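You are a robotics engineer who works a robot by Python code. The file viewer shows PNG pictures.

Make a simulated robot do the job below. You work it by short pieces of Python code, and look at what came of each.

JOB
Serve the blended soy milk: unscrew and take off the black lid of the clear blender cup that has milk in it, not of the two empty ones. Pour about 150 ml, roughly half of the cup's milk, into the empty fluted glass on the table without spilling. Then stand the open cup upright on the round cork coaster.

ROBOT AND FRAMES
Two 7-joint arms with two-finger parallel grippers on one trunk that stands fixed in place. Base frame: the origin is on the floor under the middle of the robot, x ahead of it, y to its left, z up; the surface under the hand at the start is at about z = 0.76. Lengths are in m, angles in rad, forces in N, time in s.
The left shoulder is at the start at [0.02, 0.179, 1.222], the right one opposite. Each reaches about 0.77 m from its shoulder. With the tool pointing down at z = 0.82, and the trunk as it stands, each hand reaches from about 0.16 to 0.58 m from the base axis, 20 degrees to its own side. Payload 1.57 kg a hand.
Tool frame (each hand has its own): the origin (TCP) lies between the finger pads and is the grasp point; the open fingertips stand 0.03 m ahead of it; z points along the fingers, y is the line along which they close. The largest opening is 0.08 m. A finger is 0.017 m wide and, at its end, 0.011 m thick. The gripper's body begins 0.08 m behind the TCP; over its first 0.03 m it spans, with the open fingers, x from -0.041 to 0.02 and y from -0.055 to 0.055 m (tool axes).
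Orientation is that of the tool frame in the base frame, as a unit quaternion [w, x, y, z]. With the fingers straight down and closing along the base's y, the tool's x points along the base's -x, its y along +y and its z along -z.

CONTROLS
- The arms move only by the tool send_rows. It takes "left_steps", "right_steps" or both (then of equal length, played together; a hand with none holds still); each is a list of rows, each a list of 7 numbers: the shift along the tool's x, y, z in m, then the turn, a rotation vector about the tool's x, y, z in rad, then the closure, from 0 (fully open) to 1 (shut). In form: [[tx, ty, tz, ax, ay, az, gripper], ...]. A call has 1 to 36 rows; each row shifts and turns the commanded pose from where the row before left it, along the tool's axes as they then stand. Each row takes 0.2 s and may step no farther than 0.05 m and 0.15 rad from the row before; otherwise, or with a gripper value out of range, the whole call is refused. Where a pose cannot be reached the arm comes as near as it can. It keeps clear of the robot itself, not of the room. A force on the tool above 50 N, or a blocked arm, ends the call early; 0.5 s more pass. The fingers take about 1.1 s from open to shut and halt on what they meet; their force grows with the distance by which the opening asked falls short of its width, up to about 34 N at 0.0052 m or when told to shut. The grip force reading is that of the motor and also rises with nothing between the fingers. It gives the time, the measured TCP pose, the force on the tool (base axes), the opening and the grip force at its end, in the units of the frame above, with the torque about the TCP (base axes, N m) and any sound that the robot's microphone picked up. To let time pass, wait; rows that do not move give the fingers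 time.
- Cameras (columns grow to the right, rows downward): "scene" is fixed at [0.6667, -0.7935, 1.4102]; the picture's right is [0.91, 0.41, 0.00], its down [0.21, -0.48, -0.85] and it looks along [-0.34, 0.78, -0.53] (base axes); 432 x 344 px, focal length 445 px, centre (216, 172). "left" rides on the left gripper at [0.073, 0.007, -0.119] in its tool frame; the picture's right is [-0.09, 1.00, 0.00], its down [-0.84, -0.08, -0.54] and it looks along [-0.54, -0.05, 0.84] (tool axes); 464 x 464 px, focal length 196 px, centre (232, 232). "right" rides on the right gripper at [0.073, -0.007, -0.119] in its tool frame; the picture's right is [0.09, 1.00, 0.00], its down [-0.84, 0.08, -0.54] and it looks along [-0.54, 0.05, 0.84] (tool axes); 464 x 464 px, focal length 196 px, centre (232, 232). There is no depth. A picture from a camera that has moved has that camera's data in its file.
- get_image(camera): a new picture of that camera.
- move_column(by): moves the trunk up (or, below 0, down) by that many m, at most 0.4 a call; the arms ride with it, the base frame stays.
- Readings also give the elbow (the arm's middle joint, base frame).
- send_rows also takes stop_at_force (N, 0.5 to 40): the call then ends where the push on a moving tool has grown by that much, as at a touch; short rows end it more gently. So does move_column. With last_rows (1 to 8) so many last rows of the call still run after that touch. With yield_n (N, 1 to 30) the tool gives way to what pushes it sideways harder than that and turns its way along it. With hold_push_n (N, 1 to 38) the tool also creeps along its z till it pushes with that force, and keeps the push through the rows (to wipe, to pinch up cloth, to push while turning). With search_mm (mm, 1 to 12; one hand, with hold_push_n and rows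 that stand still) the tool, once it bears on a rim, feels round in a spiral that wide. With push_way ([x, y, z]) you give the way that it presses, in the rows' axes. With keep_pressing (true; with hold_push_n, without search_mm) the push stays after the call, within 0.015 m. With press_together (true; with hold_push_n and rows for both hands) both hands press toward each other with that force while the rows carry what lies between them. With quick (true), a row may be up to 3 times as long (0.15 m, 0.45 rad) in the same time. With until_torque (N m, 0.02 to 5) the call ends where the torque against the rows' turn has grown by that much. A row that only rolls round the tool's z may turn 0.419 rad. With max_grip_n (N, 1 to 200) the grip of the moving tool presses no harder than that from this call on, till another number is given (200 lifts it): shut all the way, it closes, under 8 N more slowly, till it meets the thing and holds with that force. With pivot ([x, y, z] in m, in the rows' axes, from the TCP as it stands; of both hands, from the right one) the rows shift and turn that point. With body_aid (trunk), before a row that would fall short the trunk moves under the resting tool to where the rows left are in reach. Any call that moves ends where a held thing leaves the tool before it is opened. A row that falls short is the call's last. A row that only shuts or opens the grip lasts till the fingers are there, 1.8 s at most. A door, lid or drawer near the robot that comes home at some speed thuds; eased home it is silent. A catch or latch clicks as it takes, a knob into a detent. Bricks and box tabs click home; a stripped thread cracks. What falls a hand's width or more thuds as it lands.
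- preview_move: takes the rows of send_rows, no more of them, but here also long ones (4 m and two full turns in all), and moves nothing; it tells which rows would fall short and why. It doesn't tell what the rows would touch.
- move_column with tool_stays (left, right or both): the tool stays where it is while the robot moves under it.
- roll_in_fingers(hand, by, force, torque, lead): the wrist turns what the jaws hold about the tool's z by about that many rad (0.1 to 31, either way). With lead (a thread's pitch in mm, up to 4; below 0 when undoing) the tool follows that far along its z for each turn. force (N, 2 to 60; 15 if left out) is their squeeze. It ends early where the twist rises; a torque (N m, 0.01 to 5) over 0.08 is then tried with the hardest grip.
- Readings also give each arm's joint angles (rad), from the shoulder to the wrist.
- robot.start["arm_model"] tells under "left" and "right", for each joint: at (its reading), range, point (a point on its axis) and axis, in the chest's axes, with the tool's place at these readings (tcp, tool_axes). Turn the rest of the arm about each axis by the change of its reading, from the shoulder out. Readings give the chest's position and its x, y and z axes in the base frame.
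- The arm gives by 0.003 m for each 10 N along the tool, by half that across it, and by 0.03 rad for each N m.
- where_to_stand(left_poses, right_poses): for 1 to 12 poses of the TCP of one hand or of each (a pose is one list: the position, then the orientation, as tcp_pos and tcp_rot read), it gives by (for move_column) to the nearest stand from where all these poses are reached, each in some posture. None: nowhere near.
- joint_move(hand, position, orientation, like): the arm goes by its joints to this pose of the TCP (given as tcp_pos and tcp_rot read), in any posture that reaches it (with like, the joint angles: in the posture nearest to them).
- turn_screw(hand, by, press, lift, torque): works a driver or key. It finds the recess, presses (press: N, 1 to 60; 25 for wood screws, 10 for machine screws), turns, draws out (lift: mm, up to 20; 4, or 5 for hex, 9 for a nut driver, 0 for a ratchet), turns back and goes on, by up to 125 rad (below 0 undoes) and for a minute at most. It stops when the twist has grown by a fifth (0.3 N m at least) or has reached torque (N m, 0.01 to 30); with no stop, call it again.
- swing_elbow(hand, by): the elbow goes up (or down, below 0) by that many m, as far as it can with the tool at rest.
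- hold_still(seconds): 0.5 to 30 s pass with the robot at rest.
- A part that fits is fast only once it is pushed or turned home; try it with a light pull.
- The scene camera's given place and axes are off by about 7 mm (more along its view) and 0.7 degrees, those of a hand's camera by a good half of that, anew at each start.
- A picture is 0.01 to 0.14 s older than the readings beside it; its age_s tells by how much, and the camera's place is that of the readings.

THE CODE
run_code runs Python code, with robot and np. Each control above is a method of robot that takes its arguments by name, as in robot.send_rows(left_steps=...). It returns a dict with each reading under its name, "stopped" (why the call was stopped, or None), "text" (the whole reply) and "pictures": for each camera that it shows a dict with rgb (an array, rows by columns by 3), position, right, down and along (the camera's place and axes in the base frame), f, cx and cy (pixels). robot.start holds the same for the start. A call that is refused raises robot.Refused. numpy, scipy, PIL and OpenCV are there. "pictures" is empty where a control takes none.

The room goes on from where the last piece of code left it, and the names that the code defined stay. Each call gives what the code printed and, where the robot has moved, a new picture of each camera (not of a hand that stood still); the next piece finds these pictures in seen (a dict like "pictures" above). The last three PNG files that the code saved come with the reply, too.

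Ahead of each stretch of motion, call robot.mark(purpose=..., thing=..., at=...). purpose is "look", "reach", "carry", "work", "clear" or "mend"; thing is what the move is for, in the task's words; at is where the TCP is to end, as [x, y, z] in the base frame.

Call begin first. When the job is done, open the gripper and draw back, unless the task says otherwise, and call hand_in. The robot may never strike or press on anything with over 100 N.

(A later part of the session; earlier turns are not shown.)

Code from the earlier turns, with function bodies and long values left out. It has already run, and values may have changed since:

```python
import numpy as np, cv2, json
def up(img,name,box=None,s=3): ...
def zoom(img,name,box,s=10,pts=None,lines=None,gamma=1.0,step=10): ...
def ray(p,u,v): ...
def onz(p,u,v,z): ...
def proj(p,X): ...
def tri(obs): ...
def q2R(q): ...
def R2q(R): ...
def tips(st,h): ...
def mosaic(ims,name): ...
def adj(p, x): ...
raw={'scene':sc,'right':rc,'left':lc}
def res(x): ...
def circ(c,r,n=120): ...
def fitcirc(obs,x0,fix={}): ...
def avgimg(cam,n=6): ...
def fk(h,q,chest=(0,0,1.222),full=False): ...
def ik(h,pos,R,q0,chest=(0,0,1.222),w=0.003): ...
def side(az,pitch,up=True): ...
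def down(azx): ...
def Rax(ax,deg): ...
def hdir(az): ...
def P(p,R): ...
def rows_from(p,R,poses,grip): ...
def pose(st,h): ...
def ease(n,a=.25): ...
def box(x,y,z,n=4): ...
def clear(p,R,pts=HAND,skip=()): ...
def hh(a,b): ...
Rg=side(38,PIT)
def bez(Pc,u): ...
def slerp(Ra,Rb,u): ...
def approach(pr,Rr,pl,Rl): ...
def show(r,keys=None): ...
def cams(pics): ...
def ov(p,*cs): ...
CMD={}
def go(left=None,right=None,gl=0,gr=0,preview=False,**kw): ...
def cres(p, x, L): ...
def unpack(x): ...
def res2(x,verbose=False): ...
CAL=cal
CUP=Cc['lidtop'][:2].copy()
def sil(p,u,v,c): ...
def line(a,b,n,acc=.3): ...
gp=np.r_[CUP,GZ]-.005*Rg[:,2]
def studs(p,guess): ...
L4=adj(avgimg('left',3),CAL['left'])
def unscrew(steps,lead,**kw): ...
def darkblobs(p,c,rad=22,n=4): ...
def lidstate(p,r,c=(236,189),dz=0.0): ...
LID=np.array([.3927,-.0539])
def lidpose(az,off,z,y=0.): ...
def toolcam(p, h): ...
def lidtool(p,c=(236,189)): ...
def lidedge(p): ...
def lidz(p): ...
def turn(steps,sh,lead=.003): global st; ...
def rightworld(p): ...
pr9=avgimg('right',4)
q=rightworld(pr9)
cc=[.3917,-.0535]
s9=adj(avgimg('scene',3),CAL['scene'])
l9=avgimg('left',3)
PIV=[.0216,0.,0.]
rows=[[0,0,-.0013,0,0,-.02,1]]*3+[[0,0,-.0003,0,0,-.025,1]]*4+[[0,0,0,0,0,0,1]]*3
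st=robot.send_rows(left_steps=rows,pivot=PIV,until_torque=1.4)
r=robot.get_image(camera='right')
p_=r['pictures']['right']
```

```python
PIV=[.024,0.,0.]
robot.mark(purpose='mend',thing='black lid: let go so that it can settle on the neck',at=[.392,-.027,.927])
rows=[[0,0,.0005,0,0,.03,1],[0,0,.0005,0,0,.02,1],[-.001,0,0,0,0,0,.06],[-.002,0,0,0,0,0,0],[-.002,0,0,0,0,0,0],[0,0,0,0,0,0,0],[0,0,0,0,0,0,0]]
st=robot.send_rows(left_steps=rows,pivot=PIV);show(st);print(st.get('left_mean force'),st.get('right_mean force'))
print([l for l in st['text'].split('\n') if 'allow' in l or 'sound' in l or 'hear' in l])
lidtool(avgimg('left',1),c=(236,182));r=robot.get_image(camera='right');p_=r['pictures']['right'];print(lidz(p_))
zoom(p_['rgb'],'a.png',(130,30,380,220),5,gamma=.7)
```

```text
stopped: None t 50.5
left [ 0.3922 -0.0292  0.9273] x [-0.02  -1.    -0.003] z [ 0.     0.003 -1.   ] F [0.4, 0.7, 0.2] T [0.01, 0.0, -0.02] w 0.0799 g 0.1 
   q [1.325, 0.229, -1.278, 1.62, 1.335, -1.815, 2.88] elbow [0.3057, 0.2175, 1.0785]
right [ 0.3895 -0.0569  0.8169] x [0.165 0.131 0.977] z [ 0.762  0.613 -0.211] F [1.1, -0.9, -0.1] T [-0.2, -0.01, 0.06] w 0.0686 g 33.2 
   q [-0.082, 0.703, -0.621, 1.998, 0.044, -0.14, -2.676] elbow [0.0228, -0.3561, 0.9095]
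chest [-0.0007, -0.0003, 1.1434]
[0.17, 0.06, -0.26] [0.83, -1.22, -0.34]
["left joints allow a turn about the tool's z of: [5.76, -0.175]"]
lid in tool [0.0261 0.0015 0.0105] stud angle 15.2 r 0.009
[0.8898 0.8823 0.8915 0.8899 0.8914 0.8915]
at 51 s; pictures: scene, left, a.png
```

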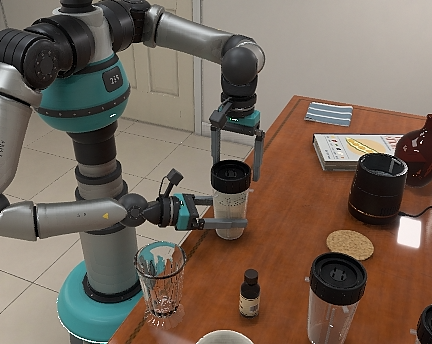

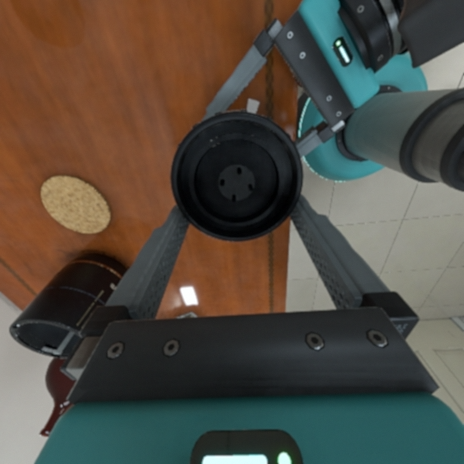

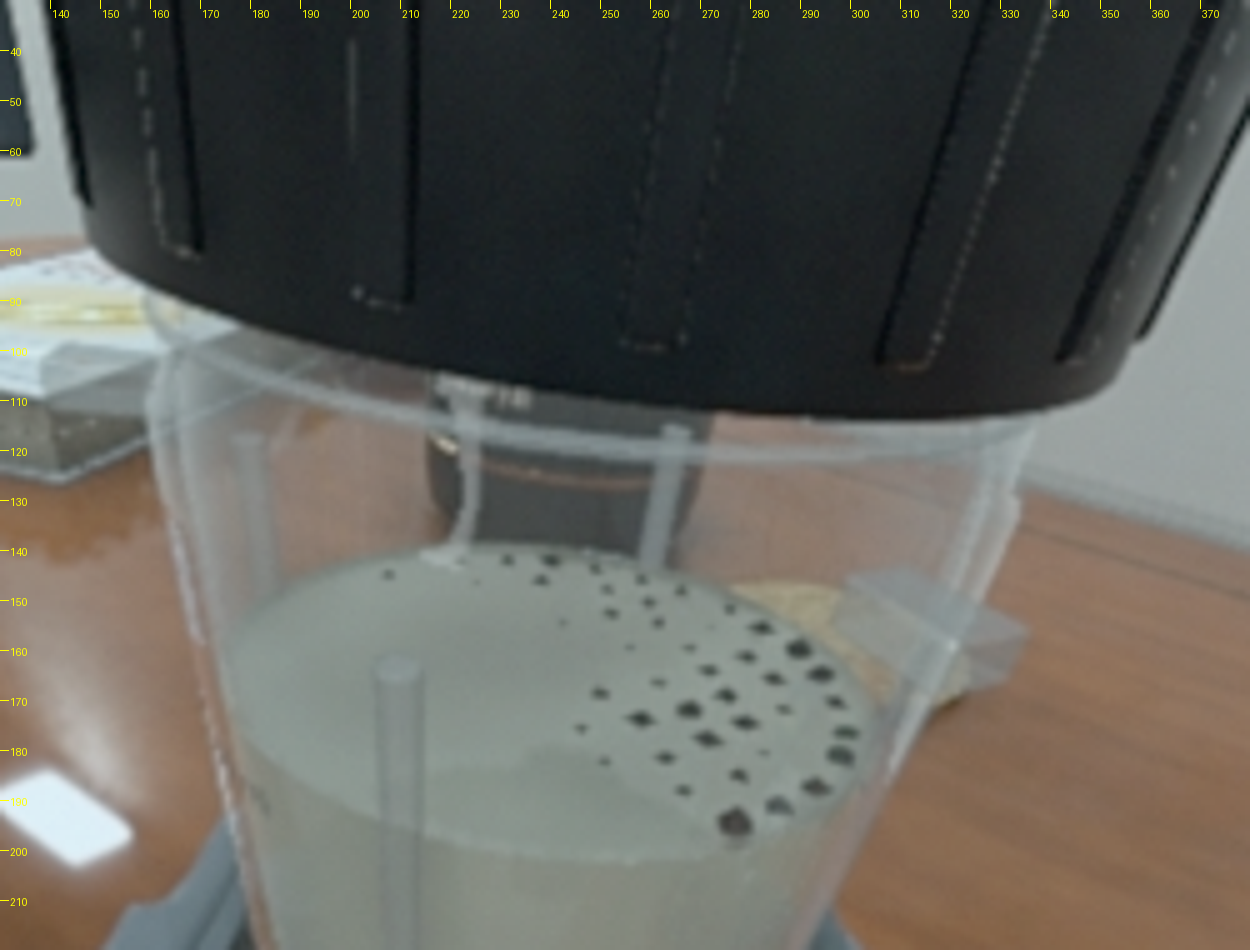

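```python
def regrip(back,c,n):
    # open fingers: swing back round the lid's axis, slide in to touch, shut
    global st
    rows=[[0,0,0,0,0,float(a),0] for a in np.diff(np.r_[0,ease(n,.3)])*back]
    for i in range(2): rows[i][0]=(c[0]-.0265)/2;rows[i][1]=(c[1]-.0008)/2
    st=robot.send_rows(left_steps=rows,pivot=[.0265,0,0]);show(st)
    c=lidtool(avgimg('left',2),c=(236,182))
    rows=[[.0015,(c[1]-.0008)/2,0,0,0,0,0]]*2+[[.0012,0,0,0,0,0,0]]*8
    st=robot.send_rows(left_steps=rows,stop_at_force=3.5);show(st)
    st=robot.send_rows(left_steps=[[0,0,0,0,0,0,g] for g in(.05,1,1,1,1)]);show(st);print(st.get('left_mean force'),st.get('right_mean force'))
    return lidtool(avgimg('left',2))
robot.mark(purpose='mend',thing='black lid: take a deep grip again',at=[.408,-.042,.927])
c=regrip(np.radians(52),[.0261,.0015],9)
```

```text
stopped: None t 52.6
left [ 0.4117 -0.0385  0.9285] x [-0.799 -0.602 -0.003] z [ 0.001  0.004 -1.   ] F [0.2, -0.9, -0.8] T [-0.02, -0.01, 0.03] w 0.0799 g 0.1 
   q [1.386, 0.185, -1.344, 1.496, 1.37, -1.751, 1.916] elbow [0.3062, 0.2081, 1.0978]
right [ 0.3895 -0.0568  0.8169] x [0.165 0.132 0.977] z [ 0.76   0.615 -0.211] F [1.2, -0.9, 0.4] T [-0.14, 0.0, 0.01] w 0.0686 g 33.0 
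   q [-0.084, 0.7, -0.623, 1.991, 0.042, -0.134, -2.677] elbow [0.0253, -0.3521, 0.9118]
chest [0.0014, 0.0003, 1.1453]
lid in tool [0.0256 0.0003 0.0105] stud angle 54.0 r 0.00894
stopped: stopped in row 9 (left hand): the force on the tool changed by as much as was asked; the commanded pose now lies on the row's line, as far along as the tool got t 55.0
left [ 0.4055 -0.0433  0.9303] x [-0.795 -0.607 -0.007] z [ 0.004  0.006 -1.   ] F [0.9, 0.6, -0.6] T [-0.04, -0.04, 0.03] w 0.0799 g 0.1 
   q [1.382, 0.178, -1.342, 1.518, 1.365, -1.756, 1.951] elbow [0.309, 0.2026, 1.0979]
right [ 0.3881 -0.0569  0.8178] x [0.164 0.131 0.978] z [ 0.76   0.615 -0.21 ] F [-0.8, -1.1, 0.3] T [-0.01, 0.1, 0.01] w 0.0686 g 33.4 
   q [-0.089, 0.7, -0.62, 1.993, 0.04, -0.131, -2.677] elbow [0.0222, -0.3548, 0.9109]
chest [0.0013, 0.0003, 1.1453]
stopped: None t 56.3
left [ 0.4057 -0.0432  0.9302] x [-0.798 -0.603 -0.005] z [ 0.003  0.005 -1.   ] F [0.6, 0.1, 3.3] T [0.01, 0.07, 0.02] w 0.0795 g 33.1 
   q [1.381, 0.178, -1.342, 1.517, 1.365, -1.754, 1.944] elbow [0.309, 0.2026, 1.0979]
right [ 0.3882 -0.0569  0.8178] x [0.163 0.13  0.978] z [ 0.762  0.613 -0.209] F [1.1, 0.1, -0.6] T [-0.03, 0.05, -0.06] w 0.0686 g 32.9 
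   q [-0.089, 0.698, -0.618, 1.993, 0.038, -0.131, -2.679] elbow [0.0222, -0.3548, 0.9109]
chest [0.0013, 0.0004, 1.1453]
[0.41, 0.3, 1.33] [0.02, 0.15, -0.02]
lid in tool [0.0202 0.0009 0.0105] stud angle 54.1 r 0.00904
at 56 s; pictures: scene, left
```

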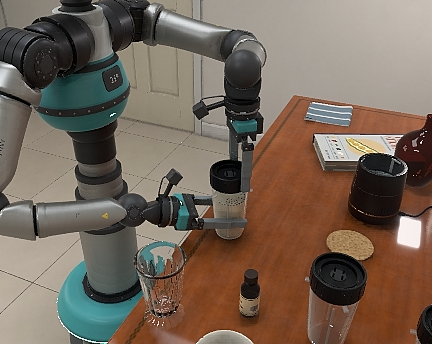

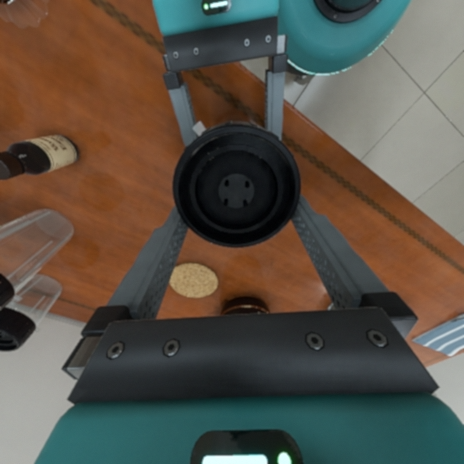

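```python
PIV=[.0202,0.,0.]
robot.mark(purpose='mend',thing='black lid: ease it loose on the neck',at=[.406,-.043,.933])
def report(z=True):
    show(st);print(st.get('left_mean force'),st.get('right_mean force'))
    print([l for l in st['text'].split('\n') if 'allow' in l or 'sound' in l or 'hear' in l])
    lidtool(avgimg('left',1));p_=robot.get_image(camera='right')['pictures']['right'];print(lidz(p_))
    zoom(p_['rgb'],'a.png',(130,30,380,220),5,gamma=.7)
rows=[[0,0,-.001,0,0,.01,1]]*2+[[0,0,-.0002,0,0,.015,1]]*5+[[0,0,0,0,0,0,1]]*3
st=robot.send_rows(left_steps=rows,pivot=PIV,until_torque=.8);report()
```

```text
stopped: None t 58.8
left [ 0.4079 -0.0455  0.9303] x [-0.848 -0.531 -0.014] z [ 0.005  0.018 -1.   ] F [0.6, 2.5, -5.3] T [0.24, -0.08, 0.41] w 0.0787 g 30.2 
   q [1.391, 0.161, -1.349, 1.492, 1.367, -1.761, 1.855] elbow [0.3079, 0.1984, 1.0972]
right [ 0.3892 -0.0573  0.8173] x [0.162 0.124 0.979] z [ 0.771  0.603 -0.205] F [-0.5, -2.6, 0.1] T [0.11, -0.1, -0.49] w 0.0683 g 31.1 
   q [-0.106, 0.682, -0.6, 1.995, 0.028, -0.134, -2.683] elbow [0.0202, -0.3515, 0.9098]
chest [0.0016, 0.0003, 1.1453]
[0.63, 1.8, -5.52] [-0.32, -2.04, 0.19]
["left joints allow a turn about the tool's z of: [4.712, -1.222]"]
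lid in tool [0.0215 0.001  0.0105] stud angle 52.0 r 0.00893
[0.8895 0.8825 0.8911 0.891  0.891  0.891 ]
at 59 s; pictures: scene, left, a.png
```

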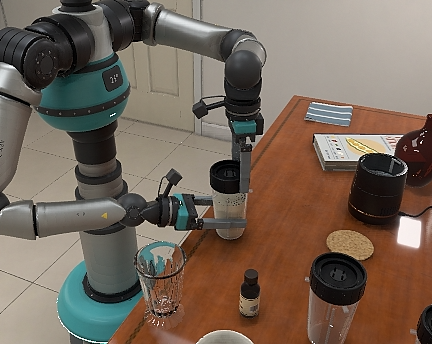

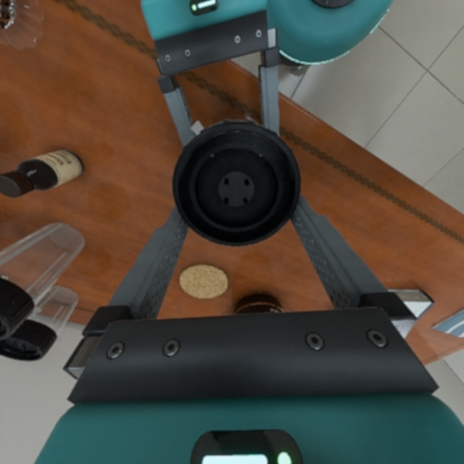

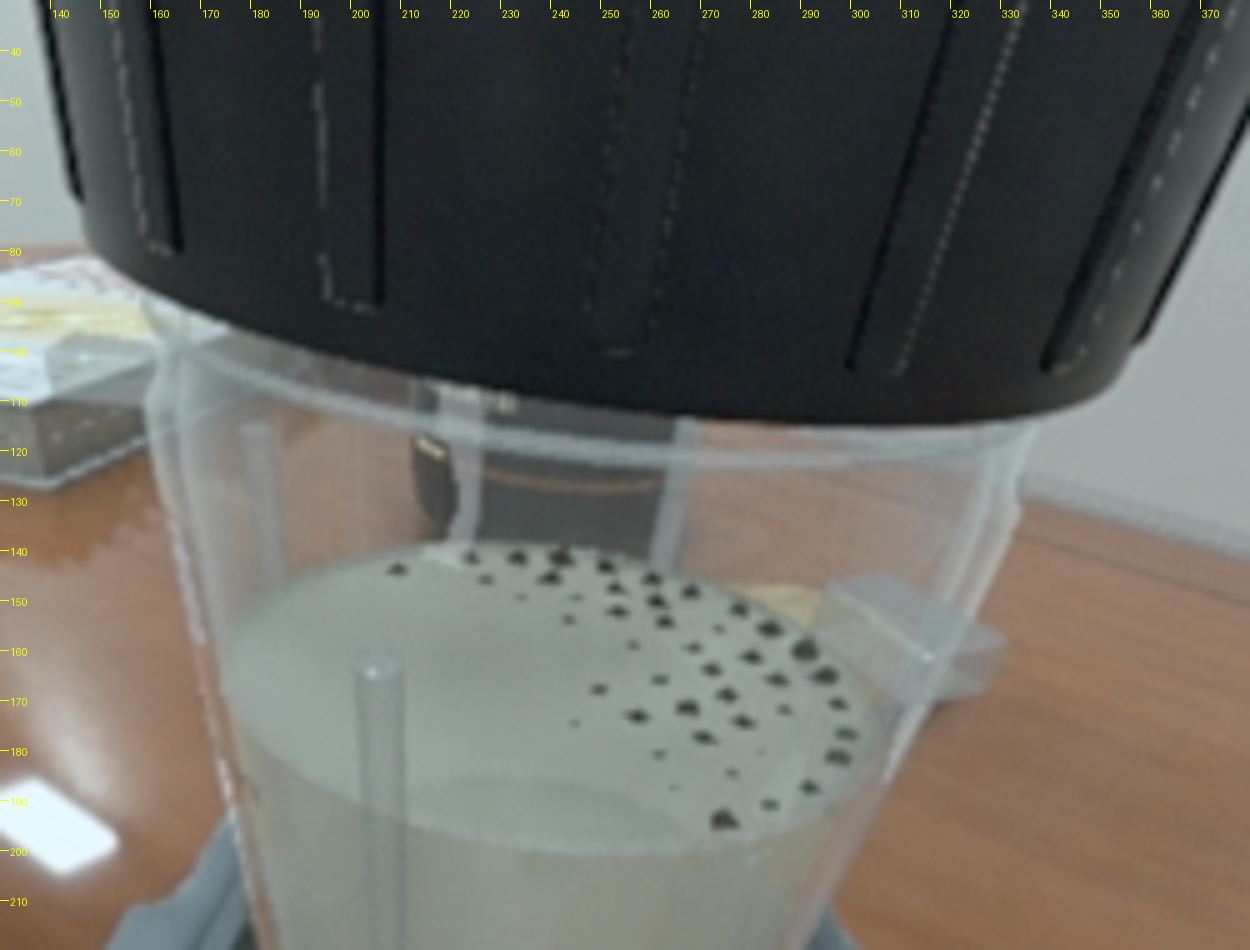

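```python
PIV=[.0215,0.,0.]
robot.mark(purpose='work',thing='draw the unscrewed black lid off the neck',at=[.406,-.043,.95])
R=pose(st,'left')[1];s=R.T@np.array([.0003,.0009,0])
rows=[[float(s[0]),float(s[1]),-.0005,0,0,-.014,1]]*2+[[0,0,-.0012,0,0,0,1]]*6+[[0,0,0,0,0,0,1]]*3
st=robot.send_rows(left_steps=rows,pivot=PIV);report()
```

```text
stopped: None t 61.1
left [ 0.4082 -0.0424  0.9396] x [-0.841 -0.541 -0.006] z [ 0.002  0.009 -1.   ] F [-0.5, 0.0, -0.9] T [0.02, 0.0, -0.01] w 0.0787 g 30.6 
   q [1.401, 0.173, -1.33, 1.508, 1.384, -1.775, 1.868] elbow [0.3085, 0.2037, 1.1031]
right [ 0.3874 -0.0576  0.8174] x [0.167 0.132 0.977] z [ 0.759  0.615 -0.213] F [-1.0, 0.6, -0.7] T [-0.06, 0.13, -0.01] w 0.0683 g 31.5 
   q [-0.087, 0.7, -0.62, 1.993, 0.04, -0.133, -2.677] elbow [0.0207, -0.3526, 0.9128]
chest [0.0013, 0.0004, 1.1453]
[-0.11, -0.15, -0.73] [-0.33, 0.83, 0.04]
["left joints allow a turn about the tool's z of: [4.887, -1.222]"]
lid in tool [0.0219 0.001  0.0105] stud angle 51.9 r 0.00892
[0.8807 0.8823 0.8798 0.8899 0.89   0.8824]
at 62 s; pictures: scene, left, a.png
```

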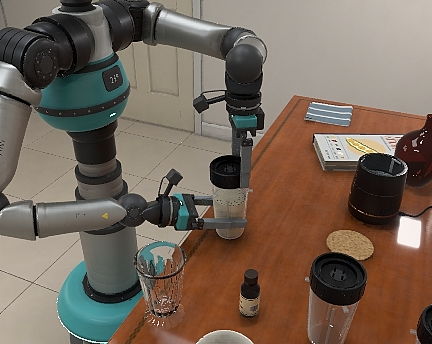

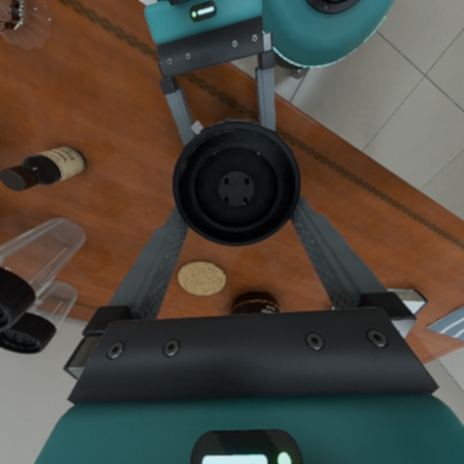

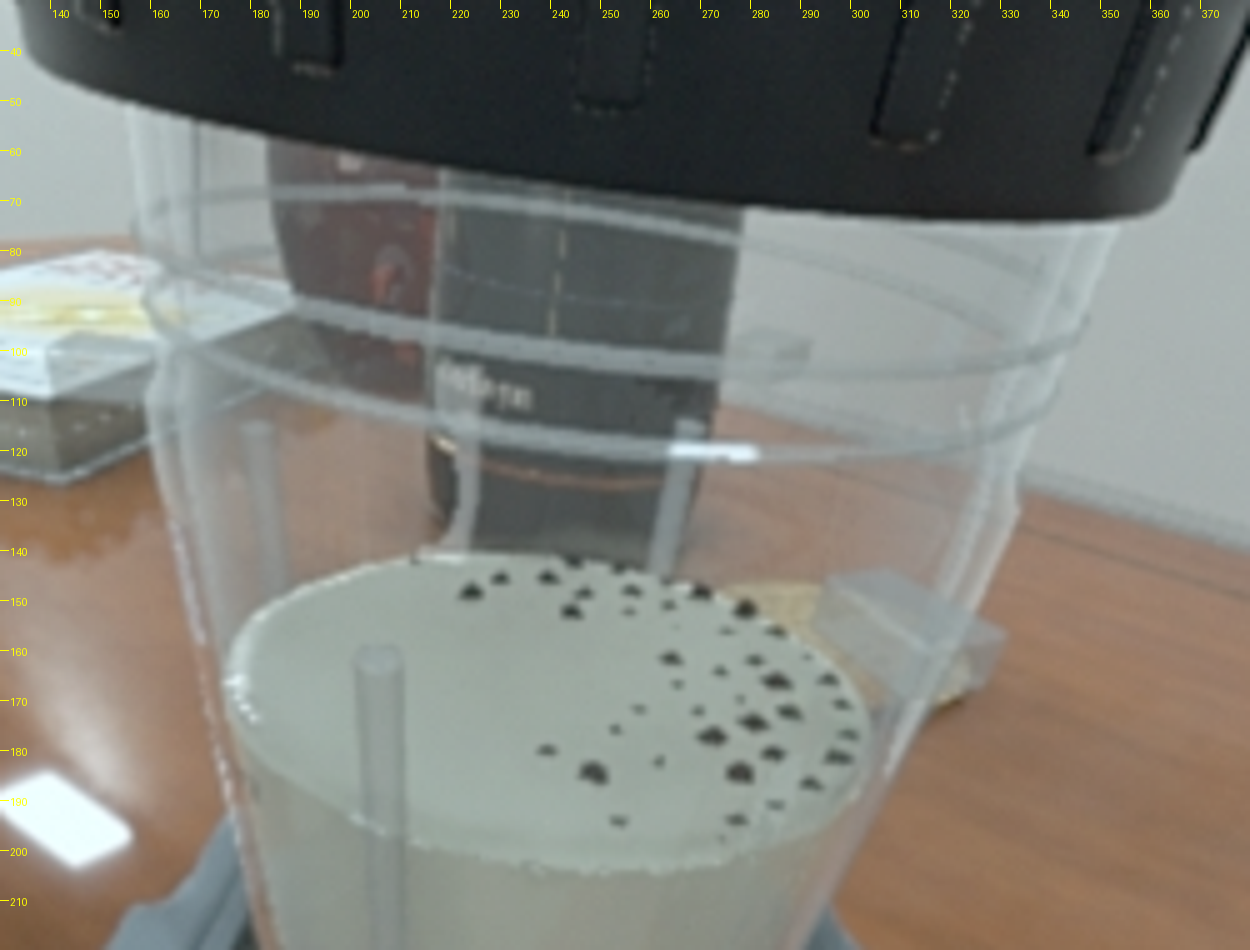

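```python
robot.mark(purpose='carry',thing='black lid',at=[.408,-.042,.98])
R=pose(st,'left')[1]
rows=[[*map(float,R.T@np.array([0,0,d])),0,0,0,1] for d in(.003,.005,.005,.005,.005,.005,.005,.005)]
st=robot.send_rows(left_steps=rows,stop_at_force=10);show(st)
lidtool(avgimg('left',1))
C10={c:avgimg(c,3) for c in('scene','right')}
up(C10['right']['rgb'],'a.png',(80,0,430,330),3.5)
zoom(C10['scene']['rgb'],'b.png',(190,120,280,250),8,gamma=.7)
```

```text
stopped: None t 64.5
left [ 0.4074 -0.0434  0.9789] x [-0.841 -0.541 -0.006] z [ 0.002  0.009 -1.   ] F [0.8, 0.0, 0.7] T [0.0, -0.02, -0.02] w 0.0787 g 30.3 
   q [1.531, 0.173, -1.367, 1.491, 1.511, -1.773, 1.881] elbow [0.3126, 0.1999, 1.1383]
right [ 0.3876 -0.0579  0.8174] x [0.163 0.131 0.978] z [ 0.76   0.615 -0.209] F [-0.5, -0.1, -1.8] T [-0.07, 0.05, -0.02] w 0.0683 g 31.5 
   q [-0.087, 0.703, -0.62, 1.998, 0.04, -0.136, -2.677] elbow [0.0232, -0.3552, 0.9087]
chest [0.0009, 0.0002, 1.1451]
lid in tool [0.0219 0.001  0.0105] stud angle 51.9 r 0.00894
at 65 s; pictures: scene, left, a.png, b.png
```

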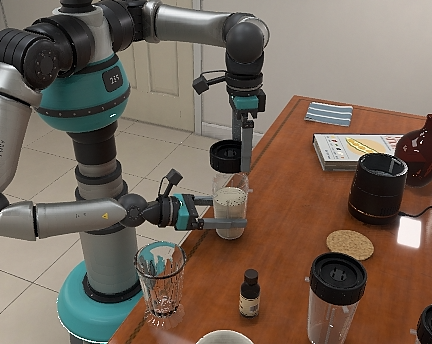

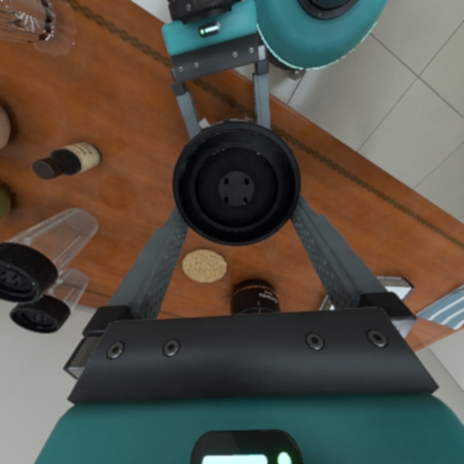

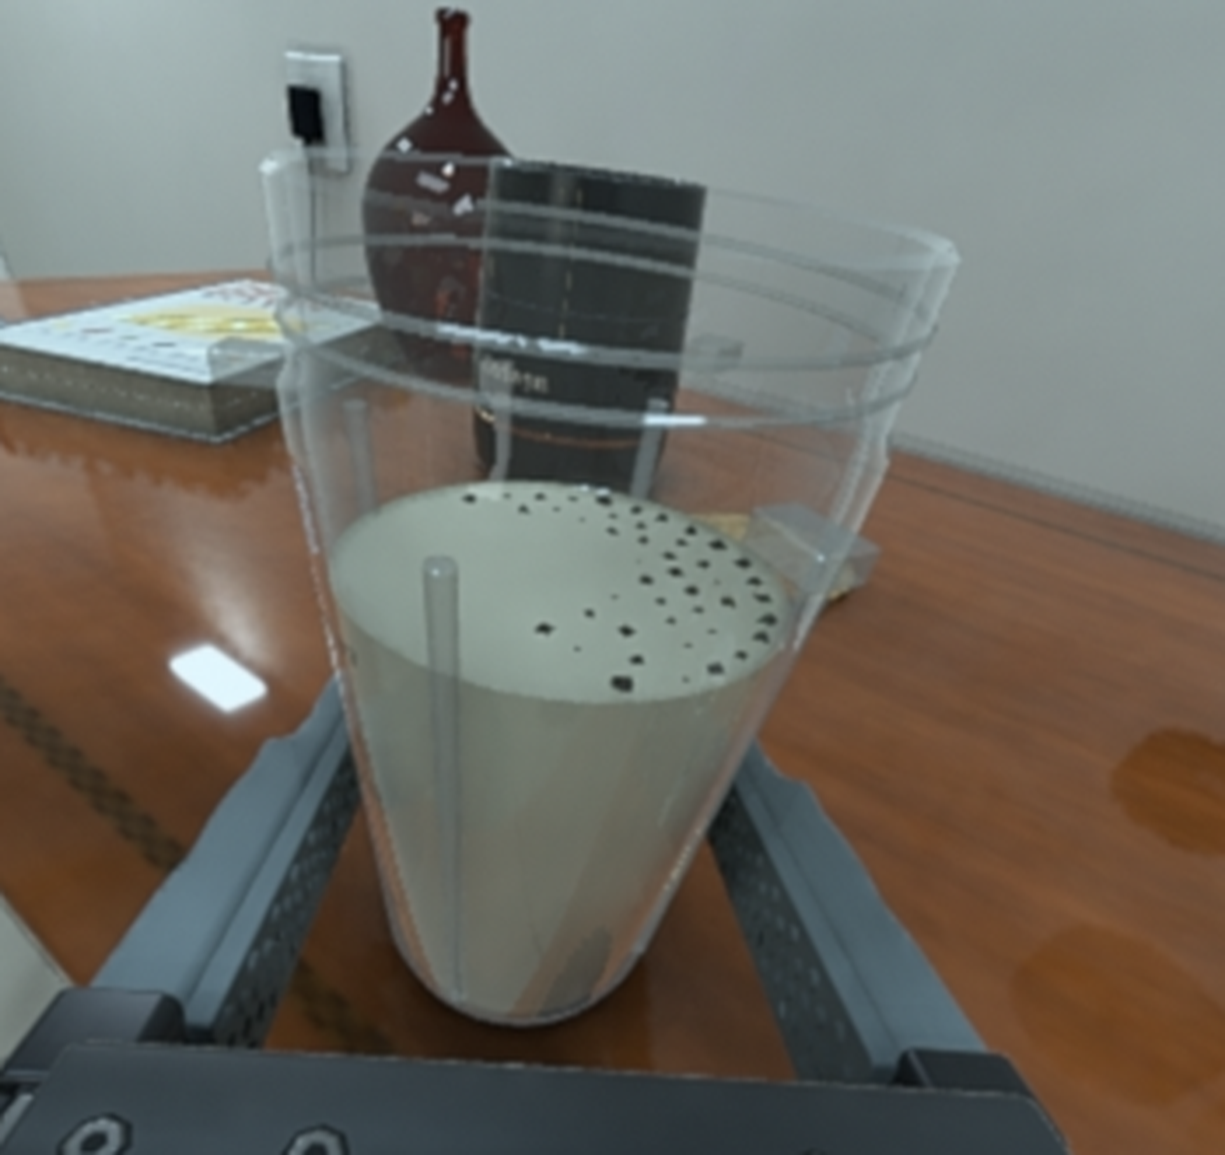

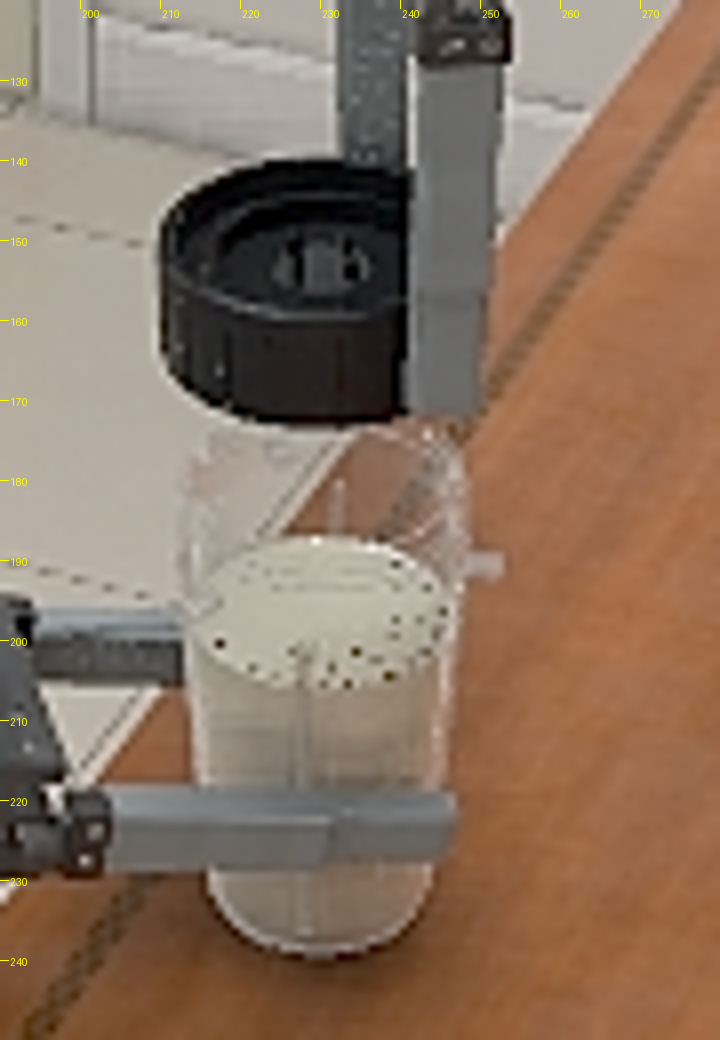

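```python
CMD['left']=pose(st,'left');p0,R0=CMD['left']
azl=np.degrees(np.arctan2(R0[1,0],R0[0,0]));Rput=down(azl-15)
put=np.array([.43,.125,0])-.022*Rput[:,0]
path=[(bez([p0,p0+[.012,.10,.025],put+[0,0,.99],put+[0,0,.812]],u),slerp(R0,Rput,min(1,u*1.3))) for u in ease(17,.3)]
print([round(float(np.linalg.norm((p+.022*R[:,0])[:2]-CUP)),3) for p,R in path],[round(p[2]-.039,3) for p,R in path])
t=go(left=path,gl=1,preview=True);print(t)
robot.mark(purpose='carry',thing='black lid',at=[float(put[0]),float(put[1]),.797])
if 'every row is in reach' in t:
    st=go(left=path,gl=1);show(st)
    if not st['stopped']:
        st=robot.send_rows(left_steps=[[0,0,.003,0,0,0,1]]*3+[[0,0,.002,0,0,0,1]]*7,stop_at_force=2.5);show(st)
```

```text
[0.003, 0.008, 0.02, 0.036, 0.057, 0.079, 0.1, 0.119, 0.136, 0.15, 0.162, 0.172, 0.178, 0.18, 0.181, 0.182, 0.182] [np.float64(0.941), np.float64(0.942), np.float64(0.945), np.float64(0.947), np.float64(0.949), np.float64(0.949), np.float64(0.945), np.float64(0.938), np.float64(0.926), np.float64(0.91), np.float64(0.889), np.float64(0.863), np.float64(0.835), np.float64(0.81), np.float64(0.79), np.float64(0.777), np.float64(0.773)]
every row is in reach
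left err mm [-1.4 -2.3 54.5] deg [-0.02  0.11  0.42]
stopped: stopped in row 15 (left hand): the held thing left the tool; the commanded pose is now the measured one t 68.0
left [0.4496 0.1294 0.8665] x [-0.95  -0.312  0.002] z [-0.002 -0.    -1.   ] F [0.6, 0.0, -0.9] T [0.02, 0.02, -0.03] w 0.0269 g 0.0 
   q [1.326, 0.627, -1.459, 1.557, 1.375, -1.536, 1.241] elbow [0.2689, 0.3276, 1.0913]
right [ 0.3877 -0.0578  0.8171] x [0.162 0.132 0.978] z [ 0.761  0.614 -0.209] F [-1.3, -0.5, -0.9] T [-0.09, 0.08, 0.0] w 0.0683 g 30.7 
   q [-0.089, 0.695, -0.621, 1.977, 0.038, -0.119, -2.684] elbow [0.0206, -0.3521, 0.9151]
chest [-0.0008, 0.0003, 1.149]
at 68 s; pictures: scene, left
```

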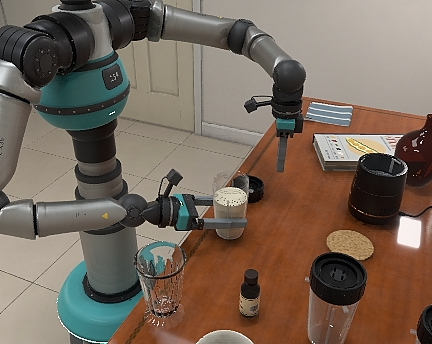

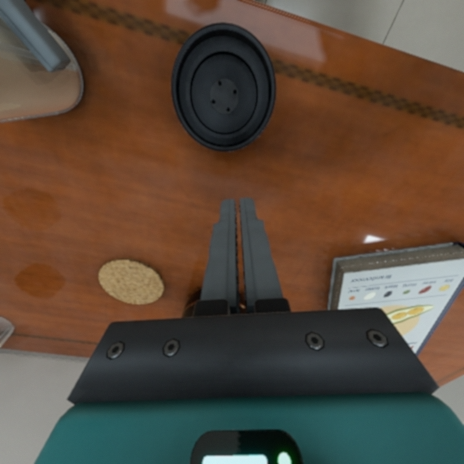

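```python
print(st['text'])
r=robot.get_image(camera='left');print(r['text'][:400])
C11={c:adj(avgimg(c,3),CAL[c]) for c in raw}
b=darkblobs(C11['left'],(225,95),rad=22);c=np.mean([onz(C11['left'],*uv,.758+.024) for uv in b],0);print('lid at',c)
zoom(C11['left']['rgb'],'a.png',(0,0,330,170),4,gamma=.7,lines=ov(C11['left'],circ([*c[:2],.789],.041)))
zoom(C11['scene']['rgb'],'b.png',(190,140,300,250),8,gamma=.7,lines=ov(C11['scene'],circ([*c[:2],.789],.041),circ([*c[:2],.758],.041)))
up(C11['right']['rgb'],'c.png',(0,0,464,330),3)
```

```text
clock: 68.0
left_tcp_pos: [0.4496, 0.1294, 0.8665]
left_tcp_rot: [-0.001, -0.158, 0.987, 0.0]
left_wrist_force: [0.6, 0.0, -0.9]
left_wrist_torque: [0.02, 0.02, -0.03]
left_width: 0.0269
left_finger_force: 0.0
left_joint angles: [1.326, 0.627, -1.459, 1.557, 1.375, -1.536, 1.241]
left_elbow: [0.2689, 0.3276, 1.0913]
right_tcp_pos: [0.3877, -0.0578, 0.8171]
right_tcp_rot: [-0.209, 0.733, 0.259, 0.593]
right_wrist_force: [-1.3, -0.5, -0.9]
right_wrist_torque: [-0.09, 0.08, 0.0]
right_width: 0.0683
right_finger_force: 30.7
right_joint angles: [-0.089, 0.695, -0.621, 1.977, 0.038, -0.119, -2.684]
right_elbow: [0.0206, -0.3521, 0.9151]
left joints allow a turn about the tool's z of: [4.189, -1.745]
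trunk travel left (down, up): [-0.202, 0.368]
chest position: [-0.0008, 0.0003, 1.149]
chest axes: [[1.0, 0.0, -0.0003], [0.0, 1.0, 0.0], [0.0003, 0.0, 1.0]]
heard: thud
stopped in row 15 (left hand): the held thing left the tool; the commanded pose is now the measured one
taken
lid at [0.3756 0.101  0.782 ]
at 68 s; pictures: a.png, b.png, c.png
```

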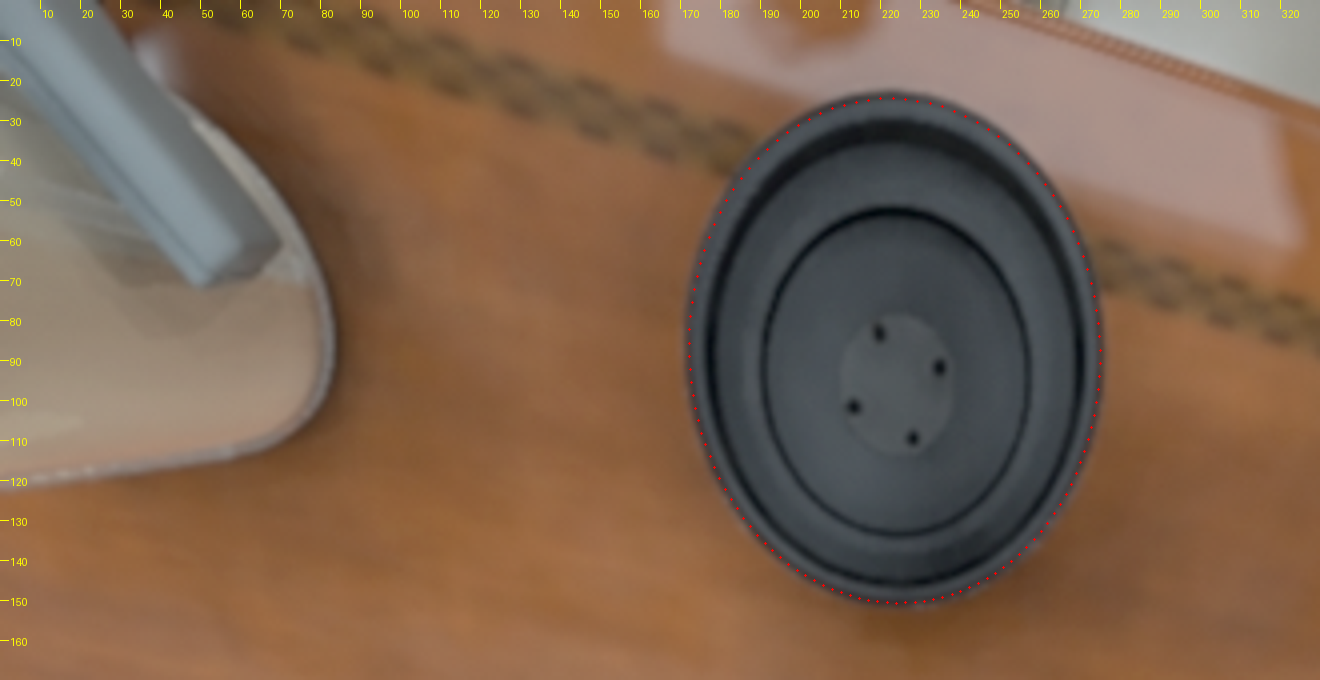

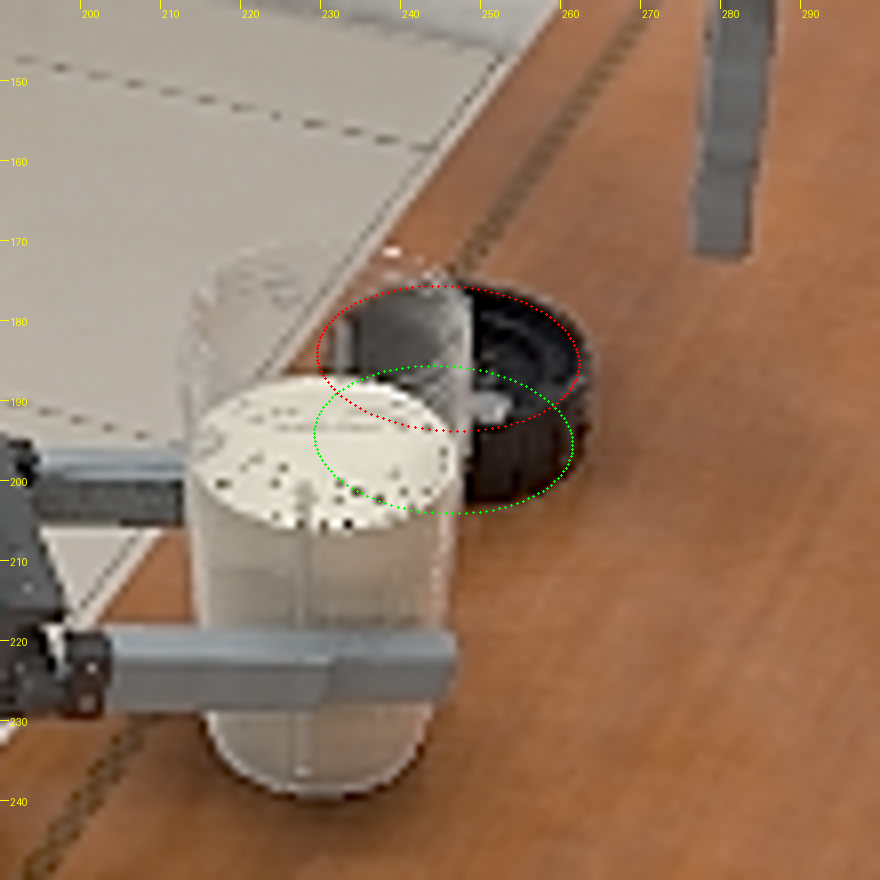

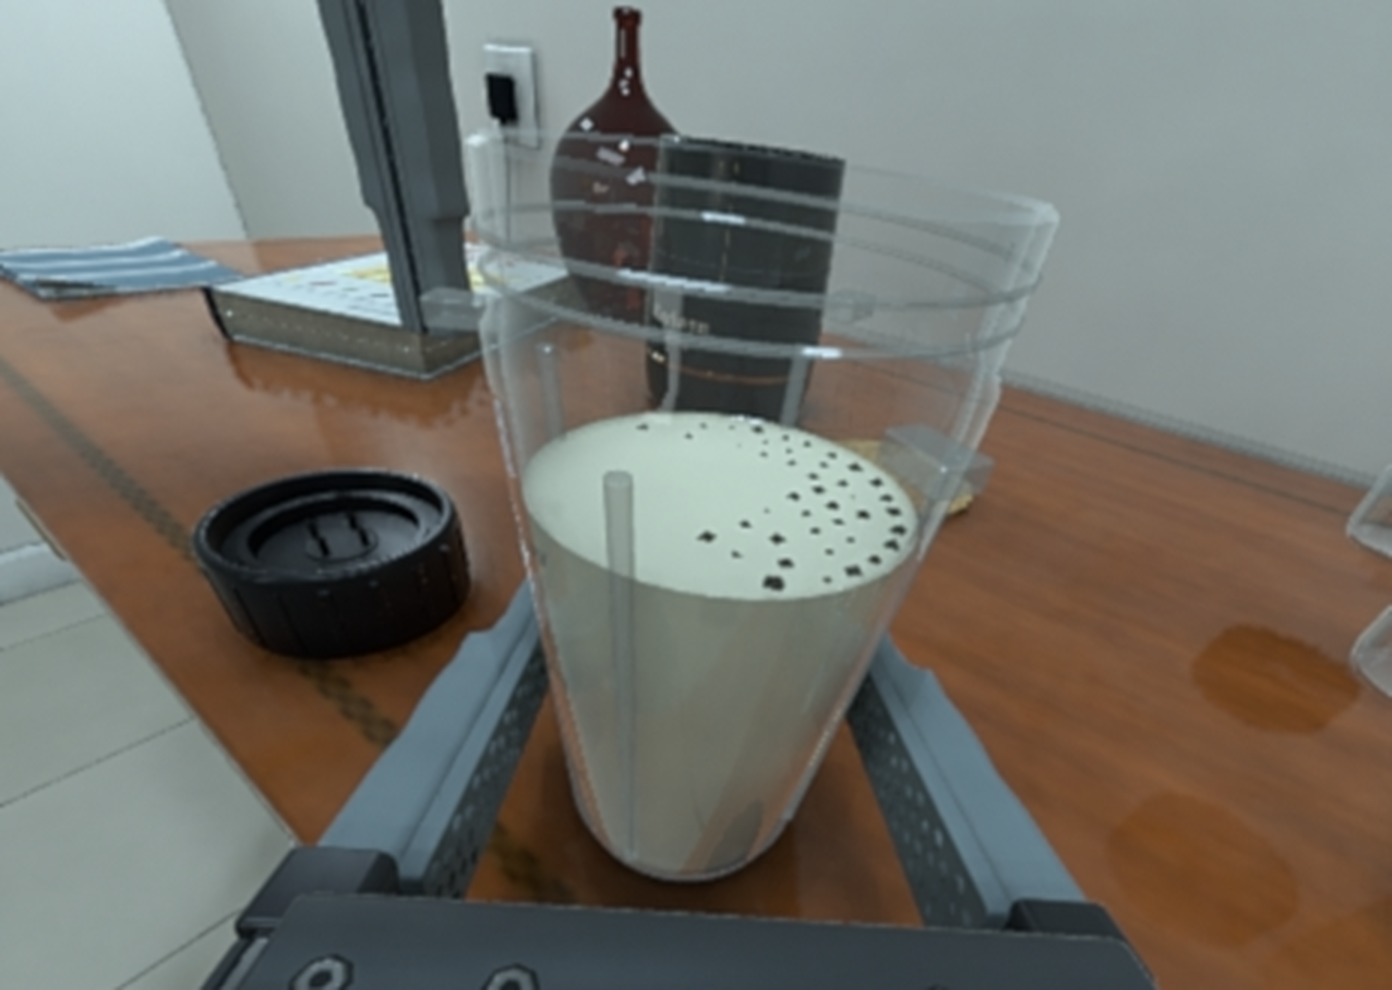

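```python
X,e=tri([(C11['left'],*b.mean(0)),(C11['right'],113.7,178.5)]);print(X,e)
L2=np.array([.379,.102]);AZ2=75
CMD['left']=pose(st,'left');p0,R0=CMD['left'];a0=np.degrees(np.arctan2(R0[1,0],R0[0,0]))%360
tg=np.r_[L2,.835]-.03*hdir(AZ2)
s=ease(18,.15);path=[(bez([p0,[.41,.10,.875],tg+[0,0,.025],tg],u),down(a0+(AZ2-a0)*u)) for u in s]
g=[max(0,.66-.15*(i+1)) for i in range(18)]
print(min(hh(a,pose(st,'right')) for a in path),min(clear(*a)['cup'] for a in path))
t=go(left=path,gl=g,preview=True);print(t)
robot.mark(purpose='mend',thing='black lid: pick it up after it fell',at=(np.r_[L2,.795]-.02*hdir(AZ2)).tolist())
if 'every row is in reach' in t:
    st=go(left=path,gl=g);show(st)
    l=adj(avgimg('left',2),CAL['left']);u=proj(l,np.r_[L2,.783])[0];b=darkblobs(l,u,rad=22);c=np.mean([onz(l,*uv,.783) for uv in b],0);print('lid at',c)
    zoom(l['rgb'],'a.png',(150,70,330,250),5,gamma=.6,lines=ov(l,circ([*c[:2],.789],.041)))
```

```text
[0.3771 0.1006 0.7855] [[-1.0, 2.0], [-1.7, 0.3]]
0.043310385553253006 0.027645749961483182
every row is in reach
left err mm [-0.2  0.3 -2.1] deg [ 0.14 -0.18 -0.11]
stopped: None t 72.3
left [0.371  0.0733 0.8329] x [0.261 0.965 0.003] z [ 0.003  0.002 -1.   ] F [1.2, 0.2, 0.9] T [0.04, 0.0, 0.0] w 0.0802 g 0.0 
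   q [1.342, 0.597, -1.646, 1.859, 1.328, -1.433, -0.548] elbow [0.2725, 0.323, 1.0868]
right [ 0.3877 -0.0578  0.8171] x [0.162 0.132 0.978] z [ 0.761  0.614 -0.209] F [-0.4, 0.2, 0.3] T [-0.1, 0.03, -0.01] w 0.0683 g 31.9 
   q [-0.089, 0.695, -0.62, 1.981, 0.038, -0.122, -2.683] elbow [0.0208, -0.3549, 0.9141]
chest [-0.0002, -0.0006, 1.1468]
lid at [0.375  0.1005 0.783 ]
at 72 s; pictures: scene, left, a.png
```

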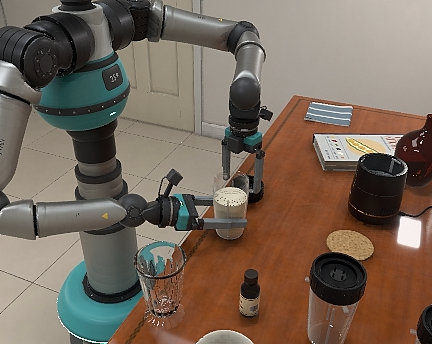

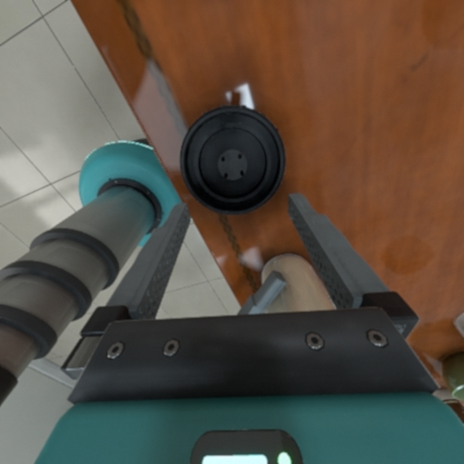

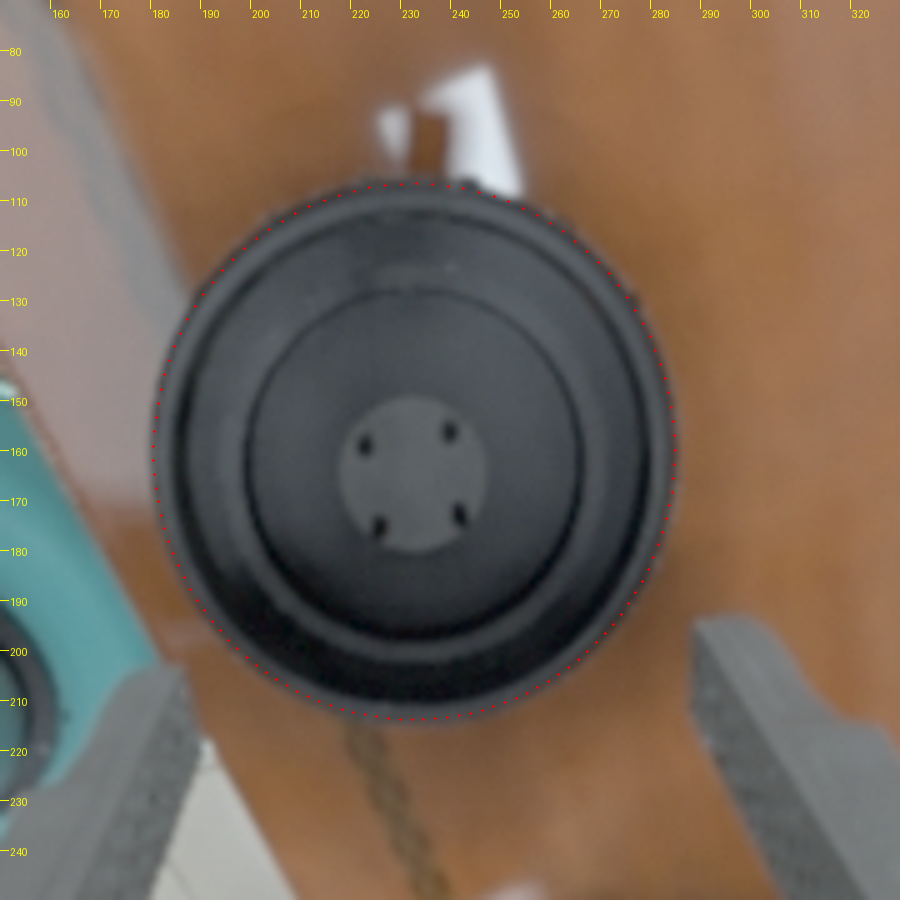

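```python
L2=c[:2].copy();R2=down(AZ2);p0=CMD['left'][0];err=pose(st,'left')[0]-p0
a=np.r_[L2,.7955]-.027*hdir(AZ2)-err*[1,1,.5];b_=a+.009*hdir(AZ2)
path=[(bez([p0,a+[0,0,.012],a],u),R2) for u in ease(5,.4)]+[(a+(b_-a)*u,R2) for u in(.3,.6,.85,1)]
st=go(left=path,gl=0);show(st)
lidtool(avgimg('left',1))
st=robot.send_rows(left_steps=[[0,0,0,0,0,0,g] for g in(.05,1,1,1)],max_grip_n=12);show(st)
lidtool(avgimg('left',1))
```

```text
left err mm [ 0.  -0.6  0.4] deg [ 0.16 -0.02 -0.11]
stopped: None t 74.3
left [0.3706 0.0823 0.7969] x [0.261 0.965 0.003] z [ 0.     0.003 -1.   ] F [0.0, -0.4, 0.2] T [0.01, -0.03, 0.0] w 0.0802 g 0.1 
   q [1.272, 0.609, -1.679, 1.815, 1.258, -1.367, -0.583] elbow [0.2632, 0.3236, 1.0699]
right [ 0.3877 -0.0579  0.8171] x [0.162 0.132 0.978] z [ 0.76   0.616 -0.209] F [1.2, 0.0, 0.0] T [-0.05, 0.04, -0.05] w 0.0683 g 31.4 
   q [-0.089, 0.695, -0.62, 1.981, 0.038, -0.122, -2.683] elbow [0.0208, -0.3549, 0.9141]
chest [-0.0002, -0.0005, 1.1468]
lid in tool [0.0205 0.0007 0.0105] stud angle 41.2 r 0.00902
stopped: None t 75.5
left [0.3706 0.0824 0.7969] x [0.261 0.965 0.003] z [ 0.     0.003 -1.   ] F [0.1, 0.5, 0.7] T [-0.02, 0.02, -0.01] w 0.0795 g 12.2 
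   q [1.272, 0.609, -1.679, 1.815, 1.258, -1.367, -0.583] elbow [0.2632, 0.3236, 1.0699]
right [ 0.3877 -0.0579  0.8171] x [0.162 0.132 0.978] z [ 0.761  0.614 -0.209] F [0.4, 0.1, -0.1] T [-0.08, 0.04, 0.01] w 0.0683 g 31.2 
   q [-0.089, 0.695, -0.62, 1.981, 0.038, -0.122, -2.683] elbow [0.0208, -0.3549, 0.9141]
chest [-0.0002, -0.0006, 1.1468]
lid in tool [0.0204 0.0007 0.0105] stud angle 41.2 r 0.00897
at 76 s; pictures: scene, left
```

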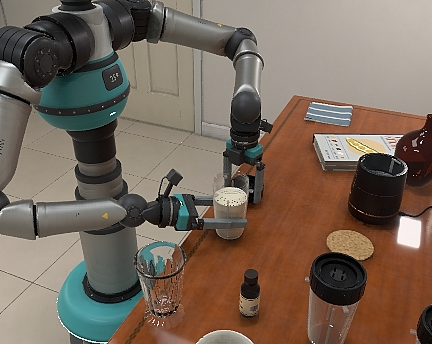

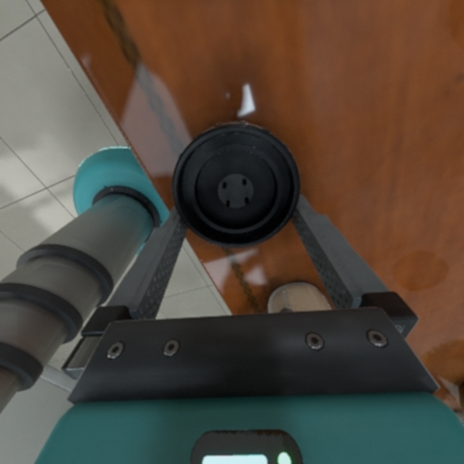

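```python
p0=CMD['left'][0];tg=p0+[.055,.025,.004]
robot.mark(purpose='mend',thing='black lid: set it down away from the table edge',at=(p0+[.055,.025,0]).tolist())
path=[(bez([p0,p0+[0,0,.018],tg+[0,0,.014],tg],u),R2) for u in ease(11,.35)]
st=go(left=path,gl=1);show(st)
if not st['stopped']:
    st=robot.send_rows(left_steps=[[0,0,.0015,0,0,0,1]]*6,stop_at_force=2.5);show(st)
print([l for l in st['text'].split('\n') if 'hear' in l]);lidtool(avgimg('left',1))
```

```text
left err mm [-0.3  0.3 -0.8] deg [ 0.    0.   -0.11]
stopped: None t 77.8
left [0.4253 0.1082 0.7998] x [0.261 0.965 0.   ] z [ 0.  0. -1.] F [-0.2, 0.0, -1.2] T [-0.04, 0.03, -0.01] w 0.0795 g 12.5 
   q [1.295, 0.586, -1.651, 1.576, 1.333, -1.342, -0.806] elbow [0.2685, 0.3189, 1.0771]
right [ 0.3877 -0.0579  0.8171] x [0.162 0.132 0.978] z [ 0.76   0.616 -0.209] F [-0.1, -0.2, -0.1] T [-0.07, 0.03, 0.0] w 0.0682 g 31.4 
   q [-0.091, 0.691, -0.621, 1.972, 0.037, -0.115, -2.684] elbow [0.0214, -0.3521, 0.9147]
chest [0.0008, 0.0002, 1.1501]
stopped: stopped in row 5 (left hand): the force on the tool changed by as much as was asked; the commanded pose now lies on the row's line, as far along as the tool got t 79.3
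left [0.4257 0.108  0.7974] x [0.261 0.965 0.001] z [-0.001  0.002 -1.   ] F [-0.2, 0.0, 0.2] T [-0.03, -0.03, -0.01] w 0.0794 g 12.5 
   q [1.286, 0.583, -1.653, 1.573, 1.326, -1.337, -0.806] elbow [0.2694, 0.3151, 1.0753]
right [ 0.3877 -0.0579  0.8171] x [0.162 0.132 0.978] z [ 0.76   0.616 -0.209] F [0.2, 0.3, -0.3] T [-0.09, 0.03, 0.03] w 0.0682 g 31.2 
   q [-0.091, 0.691, -0.621, 1.972, 0.037, -0.113, -2.684] elbow [0.0206, -0.351, 0.9152]
chest [0.0007, 0.0001, 1.1501]
[]
lid in tool [0.0204 0.0007 0.0105] stud angle 41.5 r 0.00903
at 79 s; pictures: scene, left
```

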